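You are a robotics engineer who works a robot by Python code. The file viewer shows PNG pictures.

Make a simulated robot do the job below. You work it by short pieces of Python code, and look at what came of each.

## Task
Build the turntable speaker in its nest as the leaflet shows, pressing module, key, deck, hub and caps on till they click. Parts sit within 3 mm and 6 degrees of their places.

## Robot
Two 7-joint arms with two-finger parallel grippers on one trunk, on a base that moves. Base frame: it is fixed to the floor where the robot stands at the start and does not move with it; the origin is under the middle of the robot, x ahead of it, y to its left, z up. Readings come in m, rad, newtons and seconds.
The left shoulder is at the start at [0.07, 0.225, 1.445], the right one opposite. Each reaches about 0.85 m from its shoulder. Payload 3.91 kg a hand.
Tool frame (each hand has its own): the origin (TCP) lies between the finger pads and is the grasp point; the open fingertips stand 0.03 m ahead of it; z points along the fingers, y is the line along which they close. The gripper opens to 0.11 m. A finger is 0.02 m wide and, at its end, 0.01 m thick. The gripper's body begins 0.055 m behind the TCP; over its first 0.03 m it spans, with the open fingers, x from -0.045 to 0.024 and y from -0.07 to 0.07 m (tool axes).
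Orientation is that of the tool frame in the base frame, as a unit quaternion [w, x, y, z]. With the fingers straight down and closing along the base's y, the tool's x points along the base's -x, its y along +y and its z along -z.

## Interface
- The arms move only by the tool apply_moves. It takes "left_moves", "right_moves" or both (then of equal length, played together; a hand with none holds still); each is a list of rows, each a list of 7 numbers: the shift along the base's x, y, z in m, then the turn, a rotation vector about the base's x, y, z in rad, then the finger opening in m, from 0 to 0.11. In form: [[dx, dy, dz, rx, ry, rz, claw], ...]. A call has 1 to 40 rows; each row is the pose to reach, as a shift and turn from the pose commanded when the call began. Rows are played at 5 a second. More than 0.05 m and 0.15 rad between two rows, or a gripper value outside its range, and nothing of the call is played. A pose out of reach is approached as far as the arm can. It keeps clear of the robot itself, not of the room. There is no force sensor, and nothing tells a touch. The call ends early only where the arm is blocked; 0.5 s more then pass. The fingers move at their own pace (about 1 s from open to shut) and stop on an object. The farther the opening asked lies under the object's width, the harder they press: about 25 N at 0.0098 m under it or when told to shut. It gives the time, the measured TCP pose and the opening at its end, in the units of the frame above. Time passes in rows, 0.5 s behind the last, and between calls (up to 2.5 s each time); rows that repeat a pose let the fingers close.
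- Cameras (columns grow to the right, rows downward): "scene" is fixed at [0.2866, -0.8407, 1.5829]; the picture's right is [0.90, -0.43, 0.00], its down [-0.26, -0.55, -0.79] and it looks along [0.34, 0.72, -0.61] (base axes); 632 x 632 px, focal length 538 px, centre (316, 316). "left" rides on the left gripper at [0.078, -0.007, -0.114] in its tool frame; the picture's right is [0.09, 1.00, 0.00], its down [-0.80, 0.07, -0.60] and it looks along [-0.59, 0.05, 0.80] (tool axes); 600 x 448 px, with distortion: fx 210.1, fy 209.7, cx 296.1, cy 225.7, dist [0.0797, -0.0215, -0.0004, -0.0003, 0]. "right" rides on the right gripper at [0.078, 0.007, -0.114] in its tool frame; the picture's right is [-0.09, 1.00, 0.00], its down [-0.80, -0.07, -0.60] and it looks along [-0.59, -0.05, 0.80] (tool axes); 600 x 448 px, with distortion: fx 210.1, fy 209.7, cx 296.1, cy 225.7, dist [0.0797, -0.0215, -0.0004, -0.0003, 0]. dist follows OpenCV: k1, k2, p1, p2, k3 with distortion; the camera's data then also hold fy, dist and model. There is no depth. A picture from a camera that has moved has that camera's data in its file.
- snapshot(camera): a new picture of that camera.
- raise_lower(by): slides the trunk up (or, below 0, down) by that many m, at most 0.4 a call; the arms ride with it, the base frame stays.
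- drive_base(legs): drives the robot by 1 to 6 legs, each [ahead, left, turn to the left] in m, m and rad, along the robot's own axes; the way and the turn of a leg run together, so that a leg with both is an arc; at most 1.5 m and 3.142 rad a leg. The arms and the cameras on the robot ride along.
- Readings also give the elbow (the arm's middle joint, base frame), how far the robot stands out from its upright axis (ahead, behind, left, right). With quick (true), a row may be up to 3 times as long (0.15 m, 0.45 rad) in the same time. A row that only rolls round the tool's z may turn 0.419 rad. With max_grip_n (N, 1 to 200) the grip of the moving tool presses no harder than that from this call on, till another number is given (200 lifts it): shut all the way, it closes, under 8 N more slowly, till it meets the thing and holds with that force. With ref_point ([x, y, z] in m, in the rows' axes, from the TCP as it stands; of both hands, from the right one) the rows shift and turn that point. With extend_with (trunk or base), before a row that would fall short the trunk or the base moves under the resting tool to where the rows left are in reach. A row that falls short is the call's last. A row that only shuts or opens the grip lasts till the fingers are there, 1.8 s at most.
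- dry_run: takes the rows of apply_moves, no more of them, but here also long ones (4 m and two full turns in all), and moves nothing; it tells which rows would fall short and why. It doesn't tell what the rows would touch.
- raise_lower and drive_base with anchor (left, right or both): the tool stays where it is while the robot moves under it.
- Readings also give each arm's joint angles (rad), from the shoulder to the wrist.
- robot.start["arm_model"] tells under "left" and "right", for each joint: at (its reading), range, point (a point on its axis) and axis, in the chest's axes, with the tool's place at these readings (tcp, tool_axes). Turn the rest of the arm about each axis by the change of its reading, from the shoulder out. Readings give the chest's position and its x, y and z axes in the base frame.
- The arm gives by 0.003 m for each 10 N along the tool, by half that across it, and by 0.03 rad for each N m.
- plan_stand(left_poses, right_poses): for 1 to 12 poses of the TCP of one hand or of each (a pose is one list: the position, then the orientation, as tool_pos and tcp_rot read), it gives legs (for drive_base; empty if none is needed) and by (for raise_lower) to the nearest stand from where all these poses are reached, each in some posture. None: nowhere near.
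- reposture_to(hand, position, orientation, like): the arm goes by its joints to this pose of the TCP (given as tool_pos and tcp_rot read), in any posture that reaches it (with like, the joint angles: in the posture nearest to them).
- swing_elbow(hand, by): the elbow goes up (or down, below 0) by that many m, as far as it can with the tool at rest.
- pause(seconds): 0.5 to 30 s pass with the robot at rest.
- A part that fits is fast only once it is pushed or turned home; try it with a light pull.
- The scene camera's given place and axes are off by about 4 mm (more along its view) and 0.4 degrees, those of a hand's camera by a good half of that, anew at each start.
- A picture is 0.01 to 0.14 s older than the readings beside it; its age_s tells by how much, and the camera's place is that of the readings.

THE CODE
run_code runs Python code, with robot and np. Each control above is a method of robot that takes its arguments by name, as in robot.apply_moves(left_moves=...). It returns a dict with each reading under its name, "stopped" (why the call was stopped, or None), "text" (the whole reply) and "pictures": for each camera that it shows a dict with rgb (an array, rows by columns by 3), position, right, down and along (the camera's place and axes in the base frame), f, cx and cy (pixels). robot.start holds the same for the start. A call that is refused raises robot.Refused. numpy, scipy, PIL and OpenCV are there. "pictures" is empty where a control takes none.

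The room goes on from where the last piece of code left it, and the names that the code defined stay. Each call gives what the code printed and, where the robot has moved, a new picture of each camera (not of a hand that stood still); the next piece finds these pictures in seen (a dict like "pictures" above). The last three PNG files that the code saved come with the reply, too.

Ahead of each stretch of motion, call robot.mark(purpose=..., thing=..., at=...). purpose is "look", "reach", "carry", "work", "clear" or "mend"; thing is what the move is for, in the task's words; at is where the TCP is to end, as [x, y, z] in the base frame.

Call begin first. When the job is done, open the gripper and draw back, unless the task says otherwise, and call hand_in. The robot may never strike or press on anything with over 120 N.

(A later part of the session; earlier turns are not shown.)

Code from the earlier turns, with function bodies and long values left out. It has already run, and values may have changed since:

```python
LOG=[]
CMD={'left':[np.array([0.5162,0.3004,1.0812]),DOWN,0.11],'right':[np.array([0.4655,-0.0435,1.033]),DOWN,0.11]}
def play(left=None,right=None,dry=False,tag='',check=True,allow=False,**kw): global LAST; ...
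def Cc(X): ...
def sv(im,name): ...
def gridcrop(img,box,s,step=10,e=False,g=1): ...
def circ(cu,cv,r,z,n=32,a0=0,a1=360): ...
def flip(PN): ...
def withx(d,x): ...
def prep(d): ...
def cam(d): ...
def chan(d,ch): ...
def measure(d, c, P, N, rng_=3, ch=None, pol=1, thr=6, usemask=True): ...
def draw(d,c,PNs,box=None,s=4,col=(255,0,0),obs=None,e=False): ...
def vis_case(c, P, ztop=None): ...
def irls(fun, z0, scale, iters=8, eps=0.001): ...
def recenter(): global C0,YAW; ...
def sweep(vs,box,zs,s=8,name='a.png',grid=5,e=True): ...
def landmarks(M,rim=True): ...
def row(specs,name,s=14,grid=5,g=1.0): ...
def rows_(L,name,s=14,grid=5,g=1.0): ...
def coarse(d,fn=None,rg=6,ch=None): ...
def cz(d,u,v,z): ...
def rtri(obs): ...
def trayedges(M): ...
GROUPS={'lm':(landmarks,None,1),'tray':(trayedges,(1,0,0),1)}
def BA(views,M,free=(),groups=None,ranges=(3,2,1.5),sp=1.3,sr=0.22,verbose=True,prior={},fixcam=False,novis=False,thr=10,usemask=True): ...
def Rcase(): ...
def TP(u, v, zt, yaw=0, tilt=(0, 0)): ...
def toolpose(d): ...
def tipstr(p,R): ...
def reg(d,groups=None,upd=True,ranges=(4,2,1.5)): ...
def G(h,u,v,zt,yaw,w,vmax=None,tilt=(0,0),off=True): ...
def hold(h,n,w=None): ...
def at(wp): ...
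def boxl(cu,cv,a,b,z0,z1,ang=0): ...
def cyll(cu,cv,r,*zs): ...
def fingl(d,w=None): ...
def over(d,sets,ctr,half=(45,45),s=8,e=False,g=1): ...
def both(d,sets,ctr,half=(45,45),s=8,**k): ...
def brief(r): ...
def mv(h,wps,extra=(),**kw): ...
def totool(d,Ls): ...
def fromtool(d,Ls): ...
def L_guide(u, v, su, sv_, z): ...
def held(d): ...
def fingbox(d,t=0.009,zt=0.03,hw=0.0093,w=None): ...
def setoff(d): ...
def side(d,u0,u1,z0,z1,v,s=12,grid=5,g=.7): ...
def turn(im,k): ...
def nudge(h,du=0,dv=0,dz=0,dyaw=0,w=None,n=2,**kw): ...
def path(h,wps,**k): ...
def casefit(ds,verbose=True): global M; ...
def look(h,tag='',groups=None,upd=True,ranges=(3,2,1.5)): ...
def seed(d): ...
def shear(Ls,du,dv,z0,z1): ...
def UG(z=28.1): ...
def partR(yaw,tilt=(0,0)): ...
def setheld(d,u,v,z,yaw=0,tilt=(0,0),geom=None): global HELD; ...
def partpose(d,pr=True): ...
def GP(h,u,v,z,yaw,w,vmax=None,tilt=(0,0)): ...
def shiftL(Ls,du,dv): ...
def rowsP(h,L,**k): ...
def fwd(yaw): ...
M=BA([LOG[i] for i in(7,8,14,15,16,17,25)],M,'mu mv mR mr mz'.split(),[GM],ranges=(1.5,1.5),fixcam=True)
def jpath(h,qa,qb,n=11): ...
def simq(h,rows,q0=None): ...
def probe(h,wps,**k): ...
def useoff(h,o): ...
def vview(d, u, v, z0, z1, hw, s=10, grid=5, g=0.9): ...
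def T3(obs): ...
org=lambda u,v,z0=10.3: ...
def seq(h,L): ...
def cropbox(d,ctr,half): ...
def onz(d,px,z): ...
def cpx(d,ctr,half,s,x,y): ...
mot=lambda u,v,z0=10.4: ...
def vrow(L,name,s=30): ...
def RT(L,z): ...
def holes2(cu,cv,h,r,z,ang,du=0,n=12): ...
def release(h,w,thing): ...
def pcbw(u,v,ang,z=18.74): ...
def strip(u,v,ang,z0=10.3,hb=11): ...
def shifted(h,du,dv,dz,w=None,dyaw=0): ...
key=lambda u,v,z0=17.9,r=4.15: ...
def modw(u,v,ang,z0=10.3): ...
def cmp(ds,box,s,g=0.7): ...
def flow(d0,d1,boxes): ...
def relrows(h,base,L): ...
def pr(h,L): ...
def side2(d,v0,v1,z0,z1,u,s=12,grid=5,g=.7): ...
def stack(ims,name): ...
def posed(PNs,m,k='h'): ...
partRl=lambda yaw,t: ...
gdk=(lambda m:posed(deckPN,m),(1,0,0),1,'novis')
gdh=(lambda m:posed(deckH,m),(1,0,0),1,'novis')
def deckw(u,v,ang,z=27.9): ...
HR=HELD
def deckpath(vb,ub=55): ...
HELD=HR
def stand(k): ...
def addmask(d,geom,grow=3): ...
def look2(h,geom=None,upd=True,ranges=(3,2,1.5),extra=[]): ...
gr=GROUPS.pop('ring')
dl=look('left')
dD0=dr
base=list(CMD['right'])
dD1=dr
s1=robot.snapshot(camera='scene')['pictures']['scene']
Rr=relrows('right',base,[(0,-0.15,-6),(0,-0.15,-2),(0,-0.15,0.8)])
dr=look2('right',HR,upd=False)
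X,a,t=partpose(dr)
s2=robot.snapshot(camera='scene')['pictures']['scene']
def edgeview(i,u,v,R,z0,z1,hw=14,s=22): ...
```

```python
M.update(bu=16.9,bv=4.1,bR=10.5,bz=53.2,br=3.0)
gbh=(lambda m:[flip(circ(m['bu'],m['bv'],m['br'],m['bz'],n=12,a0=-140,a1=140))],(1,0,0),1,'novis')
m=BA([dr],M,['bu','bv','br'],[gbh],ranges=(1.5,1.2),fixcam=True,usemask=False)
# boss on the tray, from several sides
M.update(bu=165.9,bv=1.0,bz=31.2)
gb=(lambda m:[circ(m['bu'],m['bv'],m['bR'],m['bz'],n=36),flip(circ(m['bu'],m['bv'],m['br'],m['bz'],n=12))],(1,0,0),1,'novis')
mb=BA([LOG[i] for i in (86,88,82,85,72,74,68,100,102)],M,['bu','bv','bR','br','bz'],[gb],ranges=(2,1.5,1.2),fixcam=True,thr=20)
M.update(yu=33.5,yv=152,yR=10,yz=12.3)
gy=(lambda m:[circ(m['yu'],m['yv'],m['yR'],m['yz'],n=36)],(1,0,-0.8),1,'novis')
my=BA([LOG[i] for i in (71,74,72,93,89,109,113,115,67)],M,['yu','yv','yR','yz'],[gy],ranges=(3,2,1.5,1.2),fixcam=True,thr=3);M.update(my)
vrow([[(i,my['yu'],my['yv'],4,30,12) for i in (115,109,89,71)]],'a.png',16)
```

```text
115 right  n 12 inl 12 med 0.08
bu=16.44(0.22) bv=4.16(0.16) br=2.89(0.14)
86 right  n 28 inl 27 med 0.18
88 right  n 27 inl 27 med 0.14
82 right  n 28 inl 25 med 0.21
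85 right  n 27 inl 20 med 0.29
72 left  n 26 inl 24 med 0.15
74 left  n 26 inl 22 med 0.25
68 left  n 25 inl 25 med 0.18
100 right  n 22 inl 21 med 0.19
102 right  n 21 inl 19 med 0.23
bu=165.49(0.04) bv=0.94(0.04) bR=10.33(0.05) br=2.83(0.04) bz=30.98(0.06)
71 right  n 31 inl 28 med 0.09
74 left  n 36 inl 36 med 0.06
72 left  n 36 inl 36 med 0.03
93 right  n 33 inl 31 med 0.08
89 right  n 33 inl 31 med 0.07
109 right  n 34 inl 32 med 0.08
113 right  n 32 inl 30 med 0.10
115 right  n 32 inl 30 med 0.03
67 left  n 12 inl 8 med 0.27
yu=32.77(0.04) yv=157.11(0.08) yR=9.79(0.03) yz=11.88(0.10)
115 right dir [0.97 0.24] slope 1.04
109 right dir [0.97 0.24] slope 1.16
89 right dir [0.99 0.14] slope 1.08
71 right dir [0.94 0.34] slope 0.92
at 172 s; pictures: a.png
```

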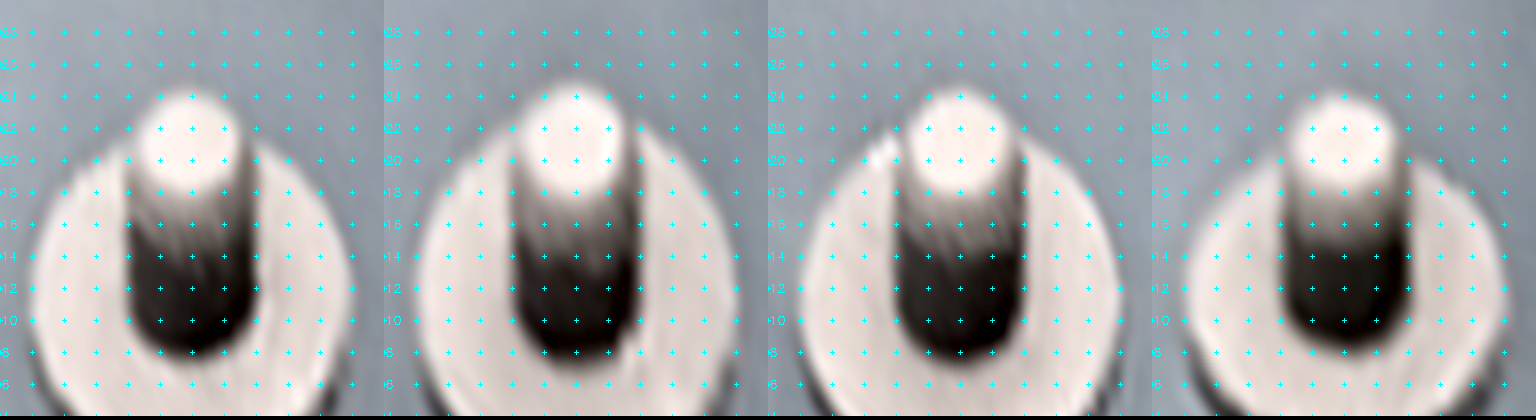

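```python
Rr=relrows('right',base,[(0,-0.15,-1.2)]);Rr.append([Rr[-1][0],Rr[-1][1],0.092])
robot.mark(purpose='clear',thing='deck',at=at(Rr[-1]))
play(right=Rr)
def ringw(u,v,ang,z=21.07):
    L=cyll(u,v,24.9,z,z-1.7)+cyll(u,v,11,z)
    for k in range(8):
        a=ang+45*k;L+=boxl(u+17.9*np.cos(np.radians(a)),v+17.9*np.sin(np.radians(a)),2.1,2.1,z+.8,z+.8,a)[::3]
    return L
setheld(dl,106.45,150.42,21.07,-6.4,geom=ringw(106.45,150.42,-6.4));HL=HELD
useoff('right',[0.3,-0.3,-2.2])
AU,AV,AY=151.09,-134.33,140
Rr=path('right',[G('right',-6.3,0.4,76,180,92,20),G('right',25,-45,80,176,94,35),G('right',AU-12,AV+6,58,AY+3,100),G('right',AU,AV,48,AY,100,20),G('right',AU,AV,38,AY,100,8)],blend=0.4)+seq('right',[(AU,AV,z,AY,100) for z in (35.7,34)])
w0=GP('left',106.45,150.42,42,-6.4,0,12)
useoff('left',[-1.1,-3.2,-1.8])
OU,OV=16.5,4.15
L=hold('left',2)+path('left',[w0,GP('left',75,150,68,-5,0,25),GP('left',25,90,71,-2,0,32),GP('left',OU,OV+5,71,0,0,35),GP('left',OU,OV,67,0,0,10),GP('left',OU,OV,61,0,0,6)],blend=0.4)+rowsP('left',[(OU,OV,z,0,0) for z in (59,57.3)])
for i in range(max(len(L),len(Rr))): print(tipstr(*L[min(i,len(L)-1)][:2])[:32],'|',tipstr(*Rr[min(i,len(Rr)-1)][:2])[:40])
r=play(left=L,right=Rr,dry=True)
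```

```text
2 rows t=173.2 stopped=None
 left err mm [ 0.6 -2.5  0.2] deg [-0.  -0.   0.4] w 49.1 q [ 1.37  0.29 -2.04  1.07 -1.    0.06  0.12]
 right err mm [1.1 0.2 0.5] deg [-0.1 -0.  -0.1] w 92.2 q [ 0.13 -0.11 -0.35  1.55 -0.5  -1.72 -2.4 ]
tip [109.29 154.96  20.6 ] yaw - | tip [-6.73  0.88 58.13] yaw -179.70 tilt
tip [109.29 154.96  20.6 ] yaw - | tip [-4.14 -2.87 74.54] yaw 179.88 tilt(
tip [109.29 154.96  26.21] yaw - | tip [ 11.44 -25.33  80.41] yaw 177.83 ti
tip [108.37 154.94  37.81] yaw - | tip [ 32.42 -49.55  80.36] yaw 173.76 ti
tip [ 95.95 154.61  52.09] yaw - | tip [ 57.33 -68.53  75.91] yaw 166.73 ti
tip [ 76.41 150.07  65.23] yaw - | tip [ 82.05 -86.59  71.14] yaw 159.58 ti
tip [ 56.47 129.59  68.57] yaw - | tip [ 107.29 -105.02   66.27] yaw 152.28
tip [ 36.44 104.79  69.78] yaw - | tip [ 131.3  -122.36   61.08] yaw 145.37
tip [25.12 74.65 70.34] yaw -133 | tip [ 147.47 -132.34   52.02] yaw 141.01
tip [21.28 40.79 70.33] yaw -132 | tip [ 150.75 -134.01   43.74] yaw 140.18
tip [18.66 13.95 68.55] yaw -131 | tip [ 150.79 -134.03   40.2 ] yaw 140.17
tip [18.39  8.5  63.08] yaw -131 | tip [ 150.79 -134.03   37.9 ] yaw 140.17
tip [18.39  8.39 60.36] yaw -131 | tip [ 150.79 -134.03   36.2 ] yaw 140.17
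tip [18.39  8.39 58.36] yaw -131 | tip [ 150.79 -134.03   36.2 ] yaw 140.17
tip [18.39  8.39 56.66] yaw -131 | tip [ 150.79 -134.03   36.2 ] yaw 140.17
15 rows; every row is in reach
at 173 s; pictures: scene, right
```

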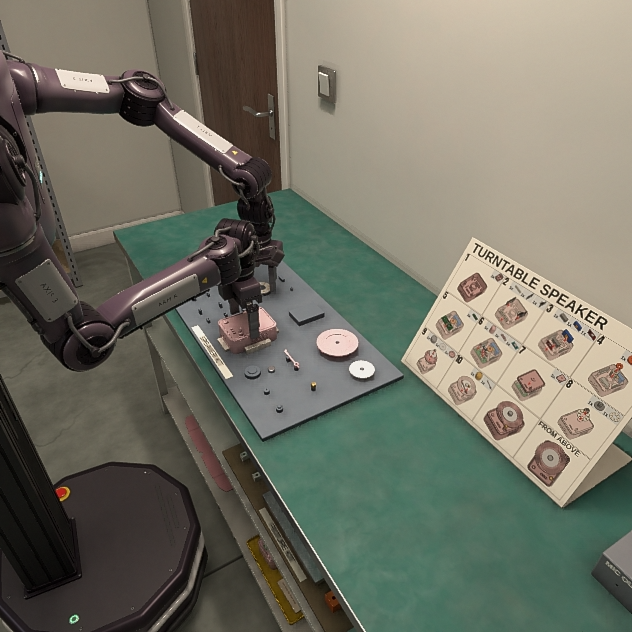

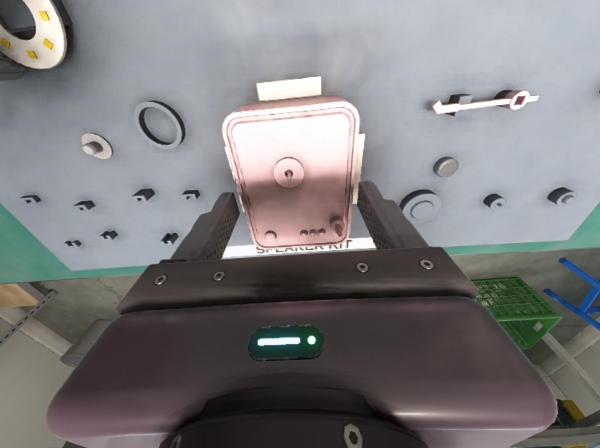

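```python
dD2=look2('right',extra=deckw(0,0.4,0,50))
robot.mark(purpose='carry',thing='LED ring (left hand); right hand reaches for the platter',at=at(L[-1]))
play(left=L,right=Rr)
dr=look('right',ranges=(5,3,2,1.5));mt=BA([dr],M,['tu','tv','tz'],['platter'],ranges=(2,1.5,1.2),fixcam=True)
dl=look('left',ranges=(5,3,2,1.5));X,a,t=partpose(dl);HELD=HL
M.update(gu=X[0],gv=X[1],gz=X[2]);mr=BA([dl],M,['gu','gv'],[gr+('novis',)],ranges=(2,1.5,1.2),fixcam=True)
M.update(hu=0,hv=0.4,hz=49.9,ha=0.2,htu=0,htv=0)
m=BA([dl],M,['hu','hv','hz','ha'],[gdk,gdh],ranges=(2.5,1.5,1.2),fixcam=True)
sv(both(dl,[held(dl),deckw(m['hu'],m['hv'],m['ha'],m['hz']),fingl(dl)],(OU,OV,55),(55,55),7,e=True),'a.png')
```

```text
116 right [ 0.59 -1.14 -2.55  0.24 -0.06  0.05] n 165 inl 156 med 0.09
  true tip [-6.88  0.79 47.13] yaw -179.72 tilt(u,v) -0.13 -0.29 sd [0.29 0.18 0.19]
  cmd  tip [-6.8   0.99 49.14] yaw -179.64 tilt(u,v) -0.21 -0.31 w 92.2
15 rows t=177.1 stopped=None
 left err mm [-0.8 -4.2  0.2] deg [ 0.1 -0.1  0.1] w 49.1 q [ 1.36  0.05 -1.91  1.22 -1.16 -0.09  0.56]
 right err mm [-0.3 -0.5  1.4] deg [-0.2  0.3 -0.4] w 99.3 q [ 0.63 -0.06 -0.12  0.87 -0.19 -1.5  -2.22]
117 right [-0.85 -0.35 -1.97  0.23 -0.17 -0.07] n 187 inl 172 med 0.09
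  true tip [ 149.18 -133.53   33.59] yaw 139.85 tilt(u,v) -0.16 0.22 sd [0.14 0.17 0.17]
  cmd  tip [ 150.79 -134.03   36.2 ] yaw 140.17 tilt(u,v) -0.16 0.10 w 99.3
117 right  n 60 inl 56 med 0.13
tu=150.93(0.11) tv=-134.27(0.12) tz=26.69(0.25)
118 left [-0.5   0.16 -1.92  0.04  0.21 -0.  ] n 265 inl 239 med 0.13
  true tip [17.    4.25 55.2 ] yaw -131.74 tilt(u,v) -0.21 -0.14 sd [0.19 0.19 0.14]
  cmd  tip [18.39  8.39 56.66] yaw -131.54 tilt(u,v) -0.48 -0.27 w 49.1
  part at [16.21  3.2  57.64] yaw -0.27 tilt [ 0.06 -0.02]
118 left  n 39 inl 39 med 0.11
gu=15.87(0.12) gv=2.90(0.11)
118 left  n 70 inl 57 med 0.15
hu=0.05(0.11) hv=0.39(0.12) hz=49.92(0.35) ha=-0.11(0.18)
held centre [16.21  3.2  57.19] min [ -8.66 -21.66  55.91] max [41.08 28.07 58.46]
at 177 s; pictures: scene, right, left, a.png
```

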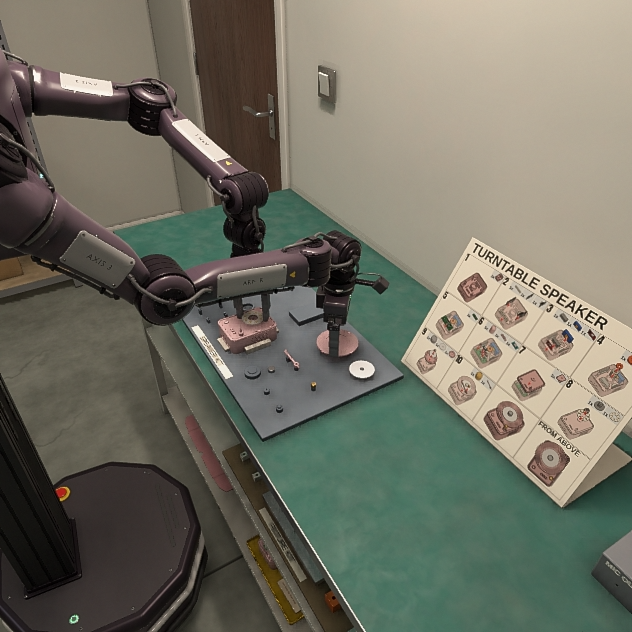

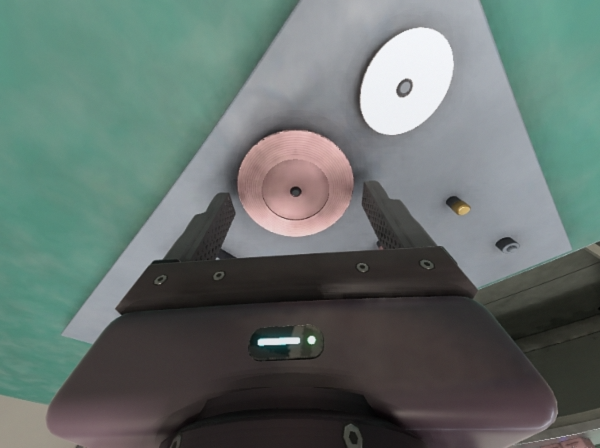

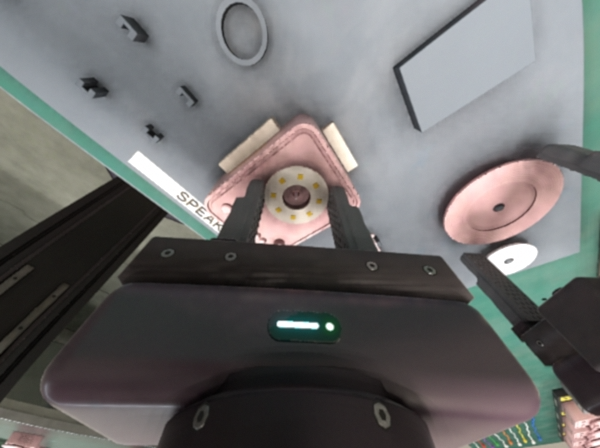

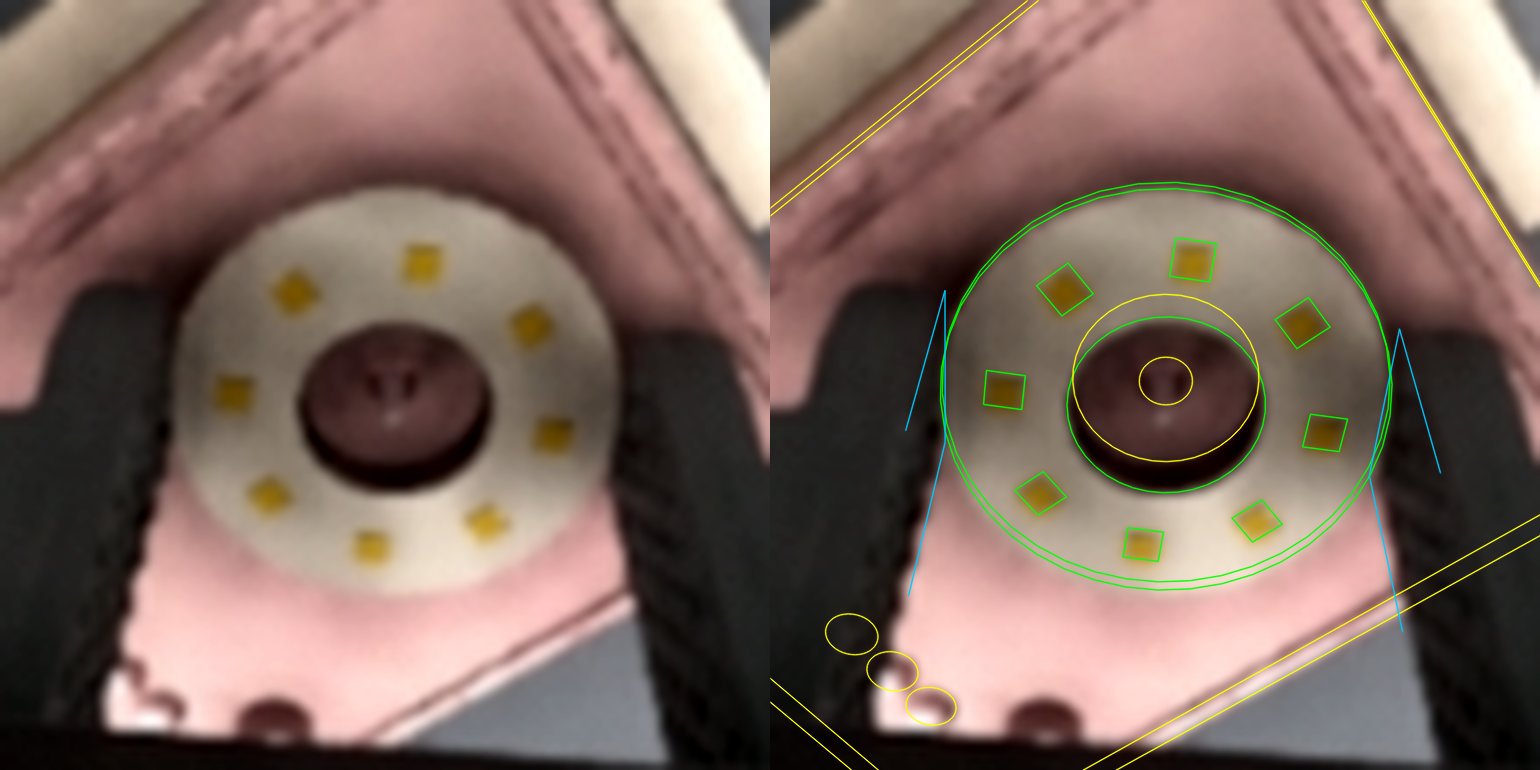

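```python
setheld(dl,16.0,3.05,57.9,-0.27,geom=ringw(16.0,3.05,-0.27,57.9));HL=HELD
useoff('left',[-1.25,-3.75,-1.7])
L=rowsP('left',[(OU,OV,z,0,0) for z in (56.6,55.4,54.1,52.8)])
useoff('right',[-0.8,0.2,-2.4])
Rr=seq('right',[(AU-.1,AV,z,AY,w) for z,w in ((29,99.5),(25.8,96),(24.2,96),(22.7,96))])
robot.mark(purpose='carry',thing='LED ring (left hand); right hand reaches for the platter',at=at(L[-1]))
play(left=L,right=Rr)
dr=look('right')
dl=look('left');X,a,t=partpose(dl)
sv(both(dl,[held(dl),cyll(OU,OV,10.33,53),fingl(dl)],(OU,OV,53),(42,42),9,e=True),'a.png')
```

```text
4 rows t=178.2 stopped=None
 left err mm [ 0.  -2.5  0.9] deg [ 0.1 -0.1 -0.2] w 49.1 q [ 1.35  0.05 -1.91  1.22 -1.15 -0.1   0.56]
 right err mm [ 1.6 -0.7 -0.6] deg [-0.2  0.2 -0.5] w 96.3 q [ 0.64 -0.06 -0.12  0.82 -0.18 -1.46 -2.23]
119 right [-1.2   0.08 -2.88  0.26 -0.05 -0.07] n 172 inl 160 med 0.13
  true tip [ 151.46 -134.05   22.8 ] yaw 139.88 tilt(u,v) -0.03 -0.11 sd [0.15 0.16 0.17]
  cmd  tip [ 151.79 -134.53   25.1 ] yaw 140.32 tilt(u,v) -0.00 -0.12 w 96.3
120 left [ 0.37 -0.65 -2.49  0.02  0.18 -0.04] n 263 inl 241 med 0.13
  true tip [17.45  6.37 50.49] yaw -131.74 tilt(u,v) -0.27 -0.13 sd [0.18 0.18 0.13]
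  cmd  tip [18.75  9.1  51.8 ] yaw -131.27 tilt(u,v) -0.48 -0.27 w 49.1
  part at [16.45  5.18 53.2 ] yaw -0.27 tilt [-0.05  0.02]
held centre [16.45  5.18 52.75] min [ -8.45 -19.72  51.48] max [41.35 30.08 54.02]
at 178 s; pictures: scene, right, left, a.png
```

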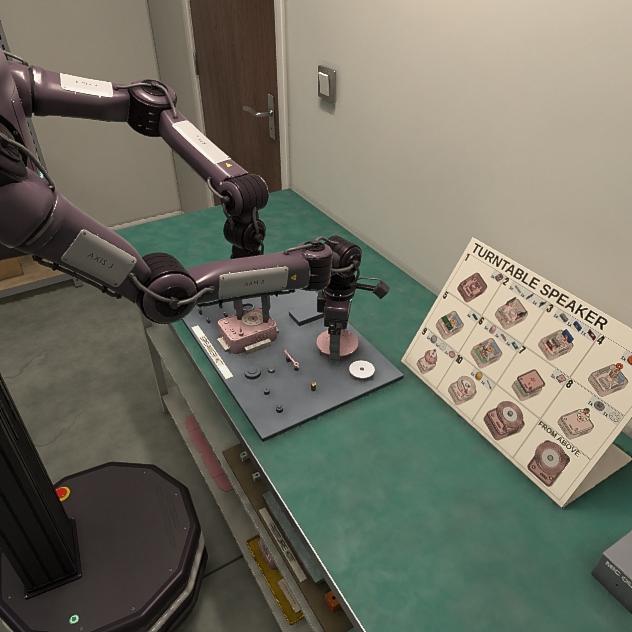

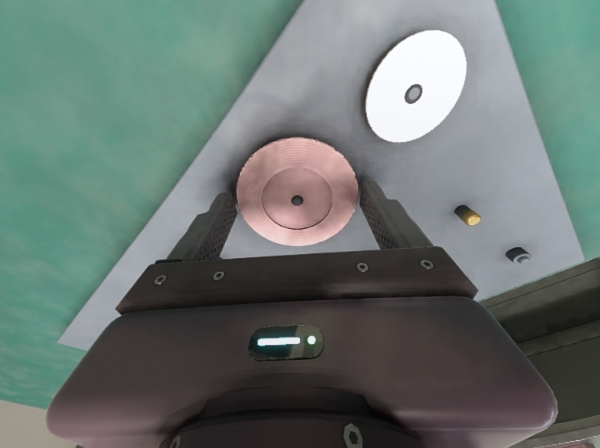

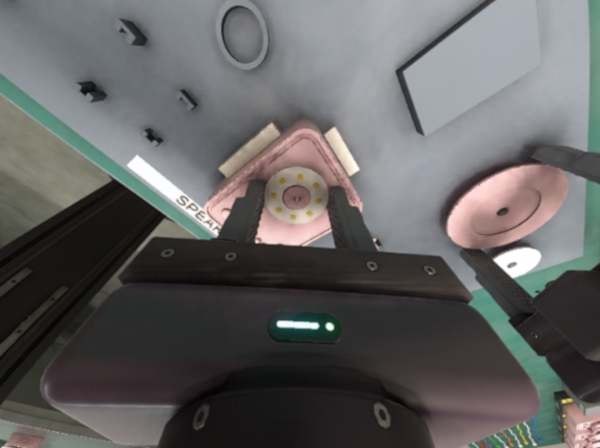

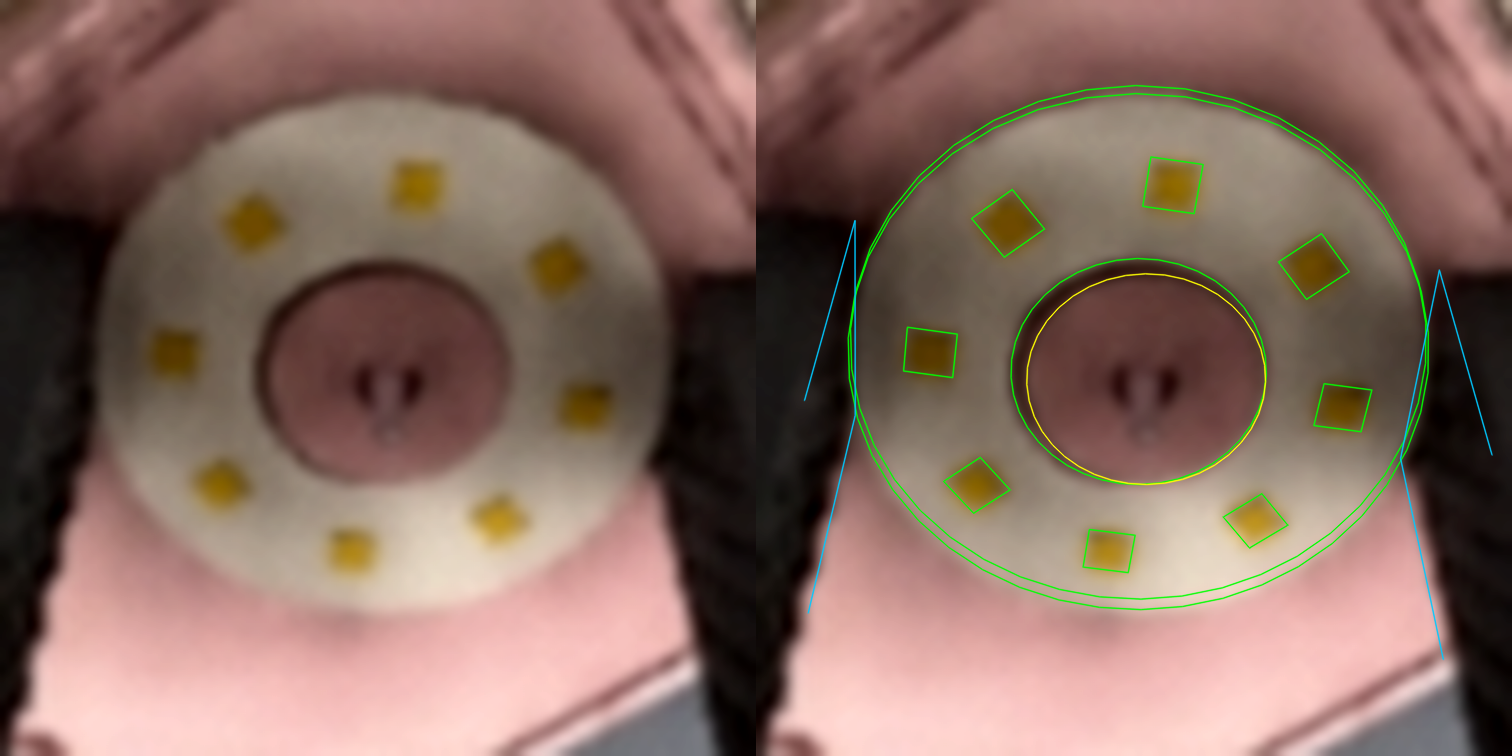

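```python
L=[shifted('left',0,-0.9,-0.5),shifted('left',0,-0.9,-0.5,53.5)]
robot.mark(purpose='clear',thing='LED ring (left hand); right hand grips the platter',at=at(L[-1]))
play(left=L,right=hold('right',1)+hold('right',1,0),max_grip_n=25)
gt_=GROUPS.pop('platter')
dr=look('right');mt=BA([dr],M,['tu','tv','tz'],[gt_],ranges=(2,1.5,1.2),fixcam=True)
dl=look('left');M.update(gu=16.5,gv=4.2,gz=51.6);mr=BA([dl],M,['gu','gv'],[gr+('novis',)],ranges=(2,1.5,1.2),fixcam=True);mr2=BA([dl],M,['gu','gv','gz'],[gr+('novis',)],ranges=(2,1.5,1.2),fixcam=True)
sv(both(dl,[ringw(mr['gu'],mr['gv'],0,51.6),cyll(OU,OV,10.33,53),fingl(dl)],(OU,OV,53),(42,42),9,e=True),'a.png')
```

```text
2 rows t=179.8 stopped=None
 left err mm [-1.3 -3.1  0.3] deg [0.2 0.2 0.1] w 54.2 q [ 1.35  0.04 -1.91  1.2  -1.16 -0.09  0.56]
 right err mm [ 1.1 -0.9 -1. ] deg [-0.2  0.2 -0.3] w 88.8 q [ 0.64 -0.06 -0.12  0.82 -0.19 -1.45 -2.22]
121 right [-0.79  0.48 -2.54  0.36 -0.07 -0.04] n 121 inl 119 med 0.07
  true tip [ 150.91 -134.42   22.04] yaw 139.87 tilt(u,v) -0.08 -0.05 sd [0.16 0.2  0.24]
  cmd  tip [ 151.79 -134.53   25.1 ] yaw 140.32 tilt(u,v) -0.00 -0.12 w 88.8
121 right  n 48 inl 46 med 0.11
tu=151.05(0.12) tv=-134.45(0.13) tz=26.52(0.25)
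122 left [ 0.94  0.55 -1.26  0.    0.19  0.02] n 210 inl 196 med 0.13
  true tip [16.9   5.92 50.12] yaw -131.43 tilt(u,v) 0.01 0.10 sd [0.18 0.18 0.14]
  cmd  tip [18.75  8.2  51.3 ] yaw -131.27 tilt(u,v) -0.48 -0.27 w 54.2
122 left  n 50 inl 32 med 0.29
gu=16.47(0.12) gv=3.91(0.12)
122 left  n 49 inl 32 med 0.19
gu=16.19(0.22) gv=3.71(0.24) gz=50.67(0.70)
at 180 s; pictures: scene, right, left, a.png
```

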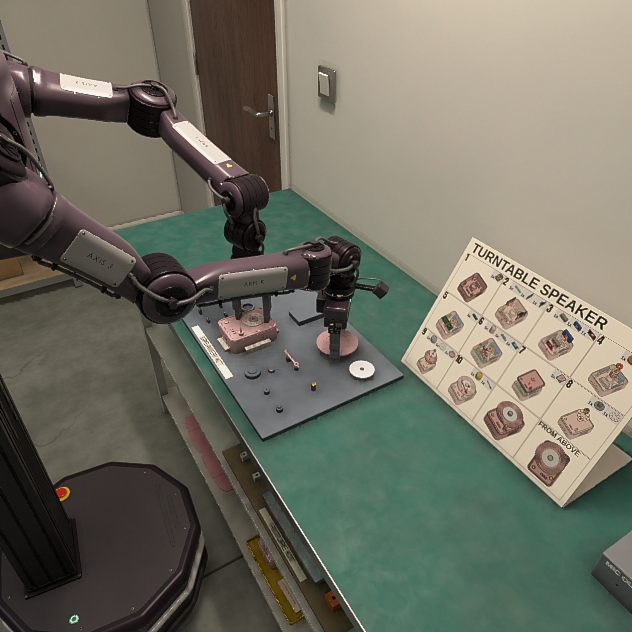

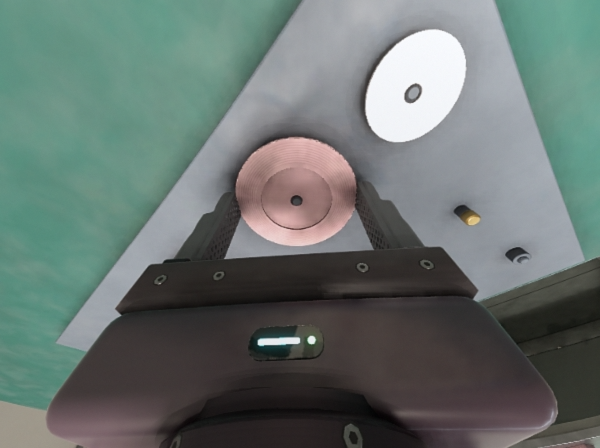

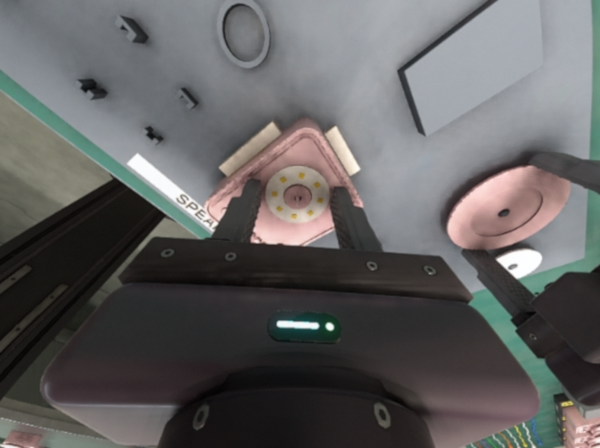

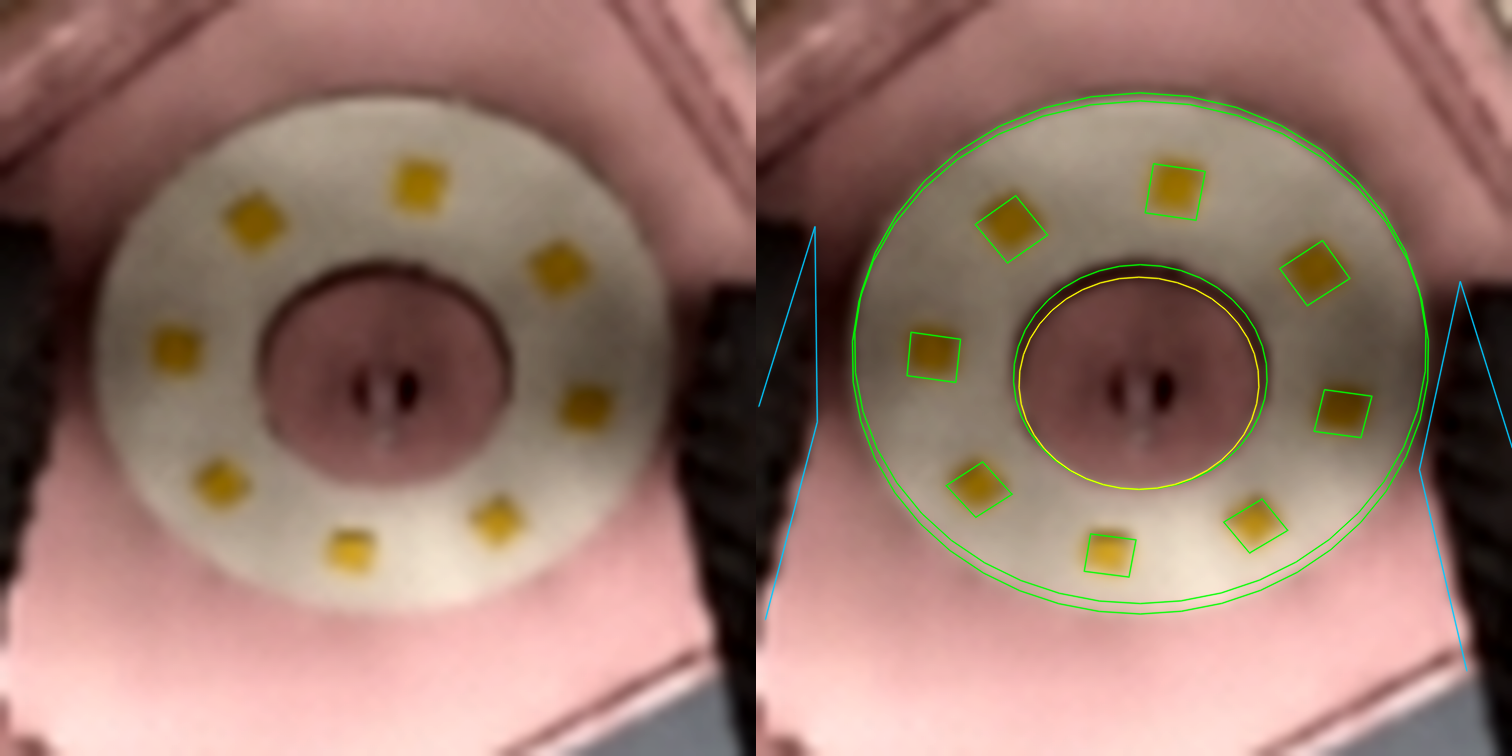

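```python
def platw(u,v,z=27.1): return cyll(u,v,45.5,z,z-2.8)+cyll(u,v,26.8,z)+cyll(u,v,4.6,z-1.9)
setheld(dr,151.15,-134.52,26.9,0,geom=platw(151.15,-134.52,26.9));HR=HELD
dLED=dl
HU,HV,HY=32.77,157.11,-131.5
useoff('left',[-1.0,-3.3,-1.9])
L=path('left',[G('left',16.9,5.9,70,HY,54,16),G('left',22,60,72,HY,45),G('left',HU-1,HV-10,48,HY,18),G('left',HU,HV,40,HY,16,20),G('left',HU,HV,28,HY,16,9)],blend=0.4)+seq('left',[(HU,HV,z,HY,16) for z in (25.6,23.8)])
for r in L: print(tipstr(*r[:2])[:32],round(r[2]*1000))
robot.mark(purpose='reach',thing='hub',at=at(L[-1]))
play(left=L)
dl=look('left',ranges=(5,3,2,1.5))
def hubw(u,v,z0=10.3): return cyll(u,v,9.79,z0,z0+1.6)+cyll(u,v,4,z0+1.6,z0+8.2)+cyll(u,v,3,z0+10.9)
my=BA([dl],M,['yu','yv'],[gy],ranges=(2,1.5,1.2),fixcam=True,thr=3)
sv(both(dl,[hubw(HU,HV),fingl(dl)],(HU,HV,15),(32,28),12,e=True),'a.png')
sv(np.hstack([gridcrop(LOG[116]['rgb'],(274,160,304,195),22,5,True),gridcrop(dLED['rgb'],(283,182,313,217),22,5,True)]),'b.png')
```

```text
tip [18.47  8.61 58.19] yaw -131 54
tip [18.77 17.4  70.03] yaw -131 54
tip [22.21 54.3  72.49] yaw -131 46
tip [26.59 95.26 65.03] yaw -131 35
tip [ 31.07 135.32  53.66] yaw - 22
tip [ 33.49 157.67  42.45] yaw - 16
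tip [ 33.77 160.39  33.76] yaw - 16
tip [ 33.77 160.41  29.9 ] yaw - 16
tip [ 33.77 160.41  27.5 ] yaw - 16
tip [ 33.77 160.41  25.7 ] yaw - 16
10 rows t=182.2 stopped=None
 left err mm [-0.3 -1.8 -0.2] deg [0.1 0.  0.2] w 16.4 q [ 1.35  0.46 -1.99  1.44 -1.03 -0.14  0.37]
 right err mm [ 1.4 -0.2 -1. ] deg [-0.3  0.1 -0.3] w 88.8 q [ 0.64 -0.06 -0.12  0.82 -0.19 -1.45 -2.22]
123 left [ 0.53 -1.63 -1.39  0.07  0.21 -0.11] n 97 inl 91 med 0.11
  true tip [ 32.85 157.59  23.09] yaw -131.45 tilt(u,v) -0.15 -0.11 sd [0.34 0.23 0.2 ]
  cmd  tip [ 33.77 160.41  25.7 ] yaw -131.34 tilt(u,v) -0.48 -0.38 w 16.4
123 left  n 16 inl 14 med 0.08
yu=32.89(0.31) yv=156.74(0.26)
at 182 s; pictures: scene, left, a.png, b.png
```

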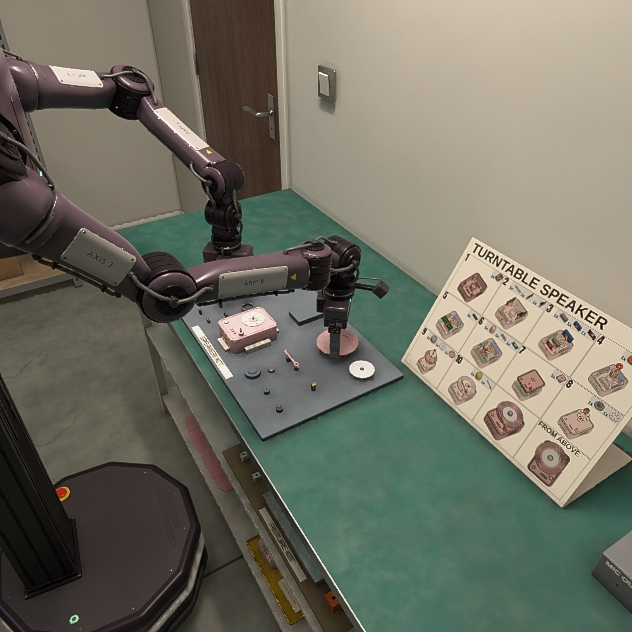

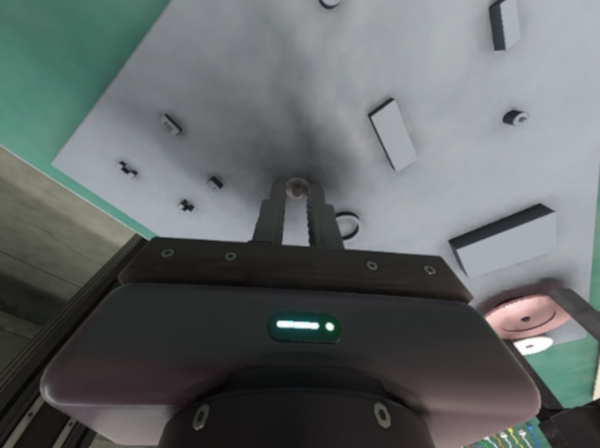

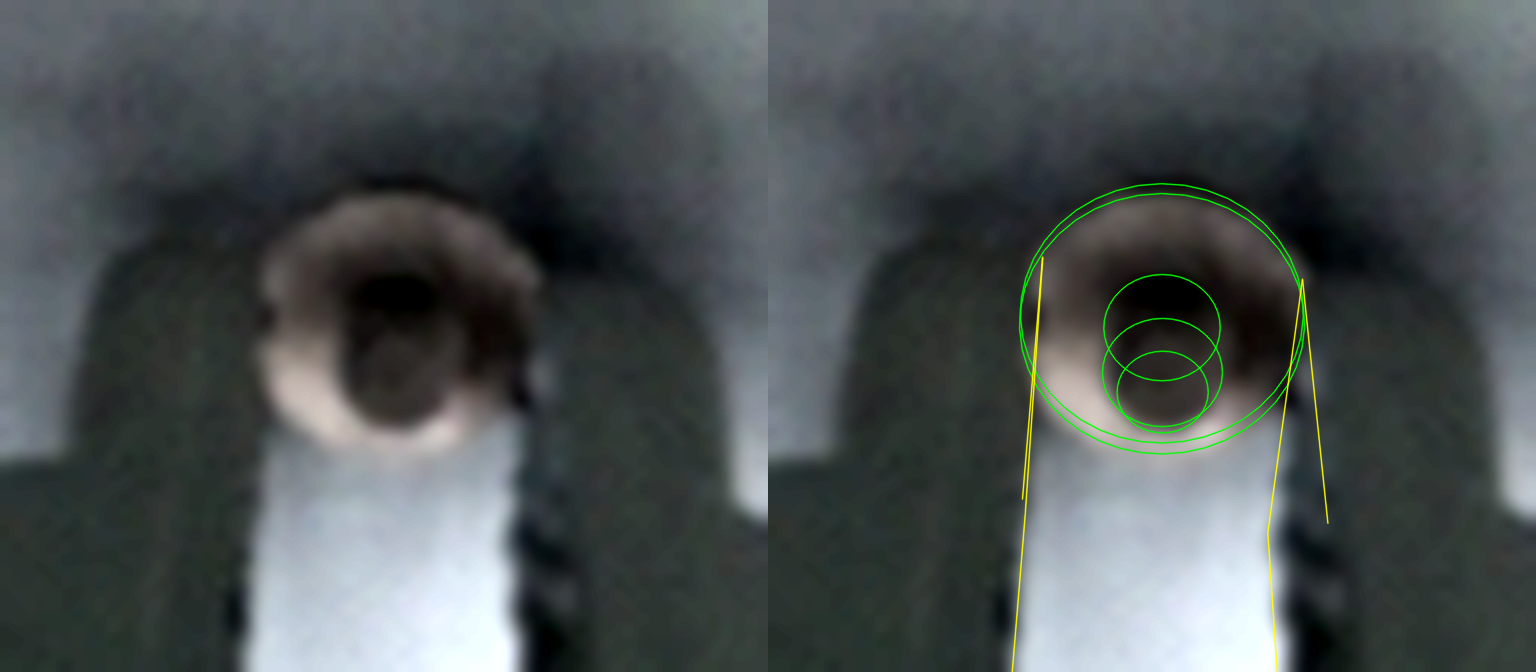

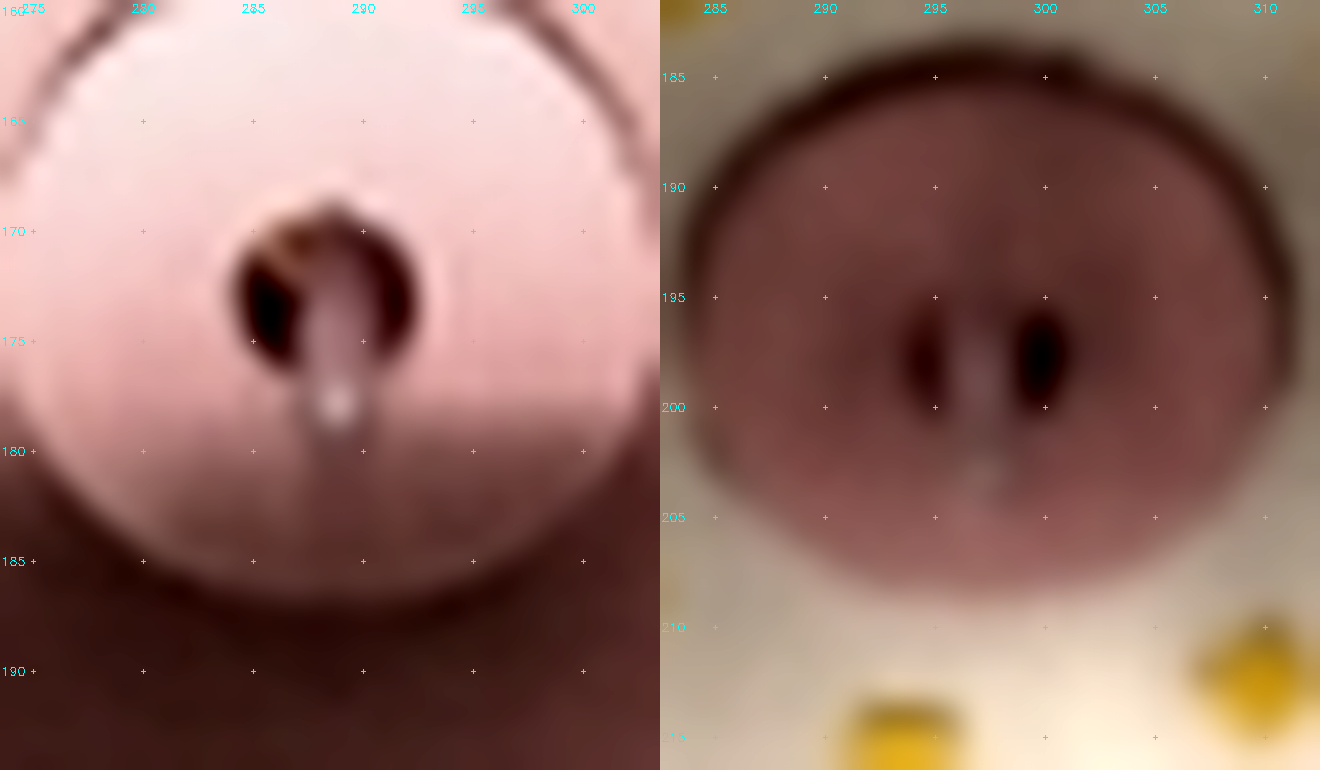

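```python
T3([(116,288.9,177.9),(122,297.1,203.0)]);print(onz(LOG[116],(288.9,177.9),61),onz(LOG[122],(297.1,203.0),61))
useoff('left',[-1.0,-3.1,-2.2])
L=seq('left',[(HU+.05,HV-.2,z,HY,w) for z,w in ((19,16),(15.8,12.5),(14.2,12.5),(12.7,12.5),(12.7,0))])
robot.mark(purpose='reach',thing='hub',at=at(L[-1]))
play(left=L,max_grip_n=40)
dl=look('left')
my=BA([dl],M,['yu','yv'],[gy],ranges=(2,1.5,1.2),fixcam=True,thr=3,usemask=False)
sv(both(dl,[hubw(HU,HV),fingl(dl)],(HU,HV,15),(24,24),16,e=True),'a.png')
```

```text
[16.07  3.69 60.45] [array([-0.1, -0.2]), array([-0.1,  0.2])]
[16.14  3.64 61.  ] [16.41  4.   61.  ]
5 rows t=184.4 stopped=None
 left err mm [-0.4 -2.9 -0.8] deg [-0.2  0.2  0.2] w 7.2 q [ 1.35  0.44 -2.02  1.42 -1.   -0.12  0.37]
 right err mm [ 1.4 -0.3 -1. ] deg [-0.3  0.1 -0.5] w 88.8 q [ 0.64 -0.06 -0.12  0.82 -0.19 -1.46 -2.22]
124 left [ 0.18 -1.67 -1.91  0.16  0.07 -0.03] n 83 inl 80 med 0.08
  true tip [ 32.63 156.44  12.69] yaw -131.45 tilt(u,v) -0.15 0.04 sd [0.33 0.24 0.25]
  cmd  tip [ 33.82 160.01  14.9 ] yaw -131.39 tilt(u,v) -0.33 -0.27 w 7.2
124 left  n 1 inl 1 med 0.00
yu=32.57(2.90) yv=156.33(0.94)
at 184 s; pictures: scene, left, a.png
```

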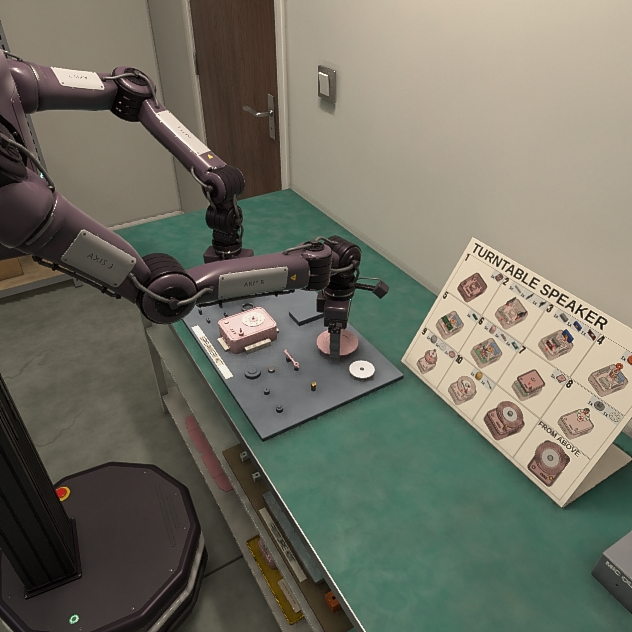

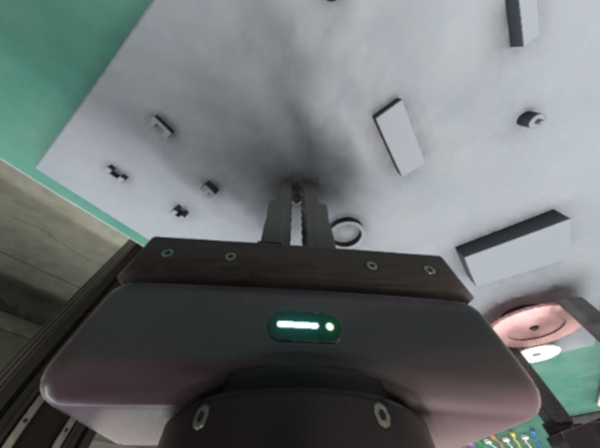

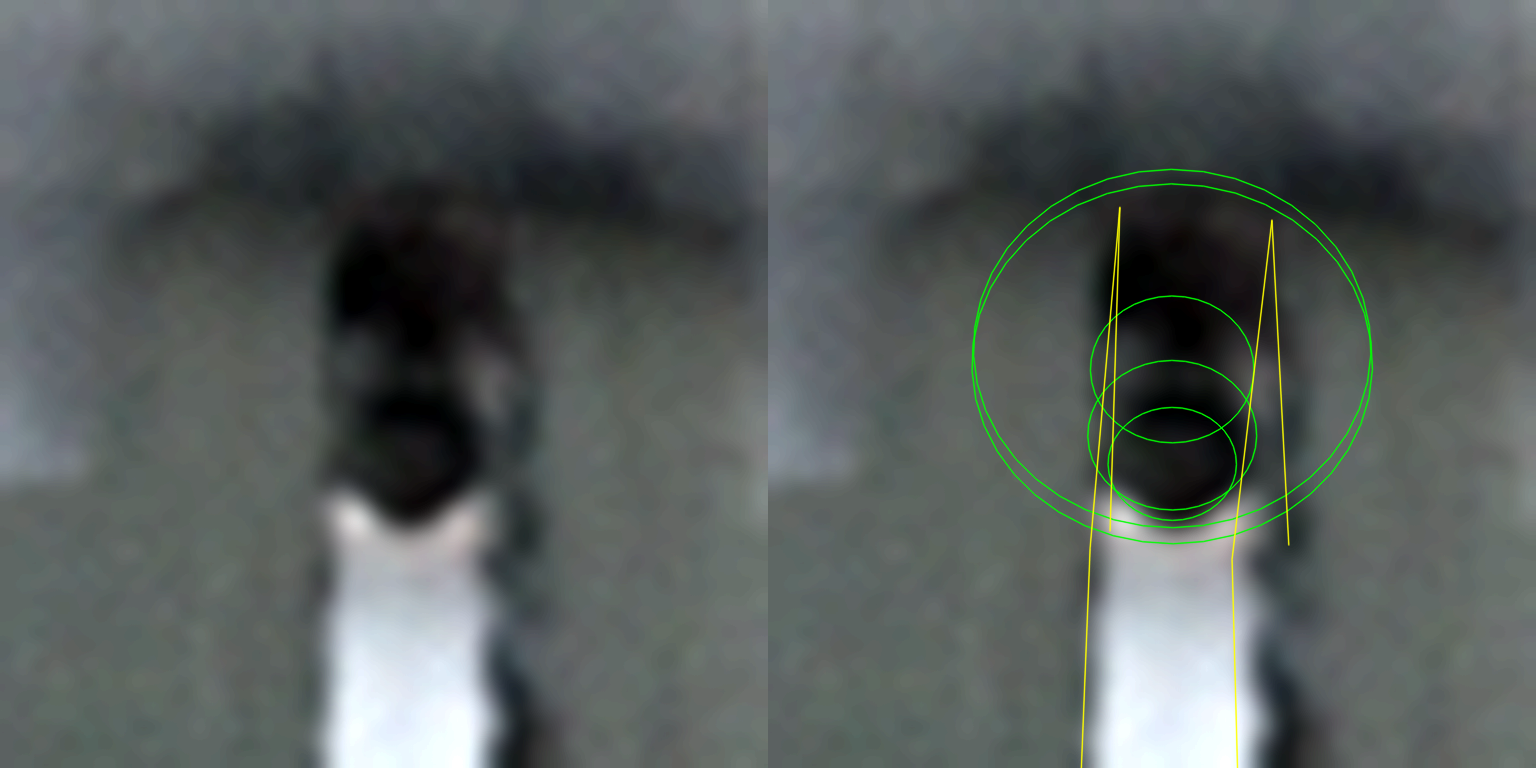

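```python
setheld(dl,32.9,156.74,10.3,0,geom=hubw(32.9,156.74));HL=HELD
SU,SV=16.25,3.82
w0=GP('left',32.9,156.74,34,0,0,16)
useoff('left',[-1.3,-3.3,-1.6])
L=path('left',[w0,GP('left',29,125,66,0,0,28),GP('left',SU+2,SV+20,74,0,0,40),GP('left',SU,SV,72,0,0,18),GP('left',SU,SV,67.5,0,0,6)],blend=0.4)+rowsP('left',[(SU,SV,z,0,0) for z in (65.5,63.9)])
for r in L: print(tipstr(*r[:2])[:32],round(r[2]*1000))
robot.mark(purpose='carry',thing='hub',at=at(L[-1]))
play(left=L)
M.update(hu=-0.05,hv=0.4,hz=49.9,ha=0.05,htu=0,htv=0)
dl=look2('left',extra=deckw(0,0.4,0,50));X,a,t=partpose(dl)
m=BA([dl],M,['hu','hv','ha'],[gdk,gdh],ranges=(2.5,1.5,1.2),fixcam=True)
M.update(gu=16.5,gv=4.1,gz=51.6);mr=BA([dl],M,['gu','gv'],[gr+('novis',)],ranges=(2,1.5,1.2),fixcam=True)
sv(both(dl,[held(dl),ringw(16.5,4.1,0,51.6)+cyll(SU,SV,1,53,60.8),fingl(dl)],(SU,SV,60),(40,40),10,e=True,g=.8),'a.png')
```

```text
tip [ 33.82 160.    21.83] yaw - 0
tip [ 33.57 157.9   37.04] yaw - 0
tip [ 31.83 143.17  54.93] yaw - 0
tip [ 29.07 118.78  69.25] yaw - 0
tip [25.17 82.32 73.6 ] yaw -131 0
tip [21.2  44.86 76.48] yaw -131 0
tip [18.41 18.15 76.93] yaw -131 0
tip [17.35  7.54 73.88] yaw -131 0
tip [17.28  6.82 71.49] yaw -131 0
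tip [17.28  6.82 69.49] yaw -131 0
tip [17.28  6.82 67.89] yaw -131 0
11 rows t=187.6 stopped=None
 left err mm [-0.2 -2.9  0.9] deg [-0.1  0.3  0.2] w 7.2 q [ 1.38  0.06 -1.91  1.25 -1.18 -0.07  0.59]
 right err mm [ 1.4 -0.9 -1.1] deg [-0.2  0.2 -0.5] w 88.8 q [ 0.64 -0.06 -0.12  0.82 -0.19 -1.46 -2.22]
125 left [ 0.34  0.1  -2.71  0.05  0.21 -0.08] n 196 inl 181 med 0.14
  true tip [15.93  4.33 65.92] yaw -131.40 tilt(u,v) -0.19 0.14 sd [0.22 0.22 0.15]
  cmd  tip [17.28  6.82 67.89] yaw -131.39 tilt(u,v) -0.33 -0.27 w 7.2
  part at [16.2   4.63 63.53] yaw 0.05 tilt [-0.04  0.1 ]
125 left  n 95 inl 78 med 0.21
hu=-0.22(0.09) hv=0.23(0.08) ha=-0.09(0.15)
125 left  n 34 inl 27 med 0.16
gu=16.40(0.14) gv=4.02(0.13)
held centre [16.2   4.63 68.97] min [ 6.41 -5.16 63.51] max [25.99 14.42 74.44]
at 188 s; pictures: scene, left, a.png
```

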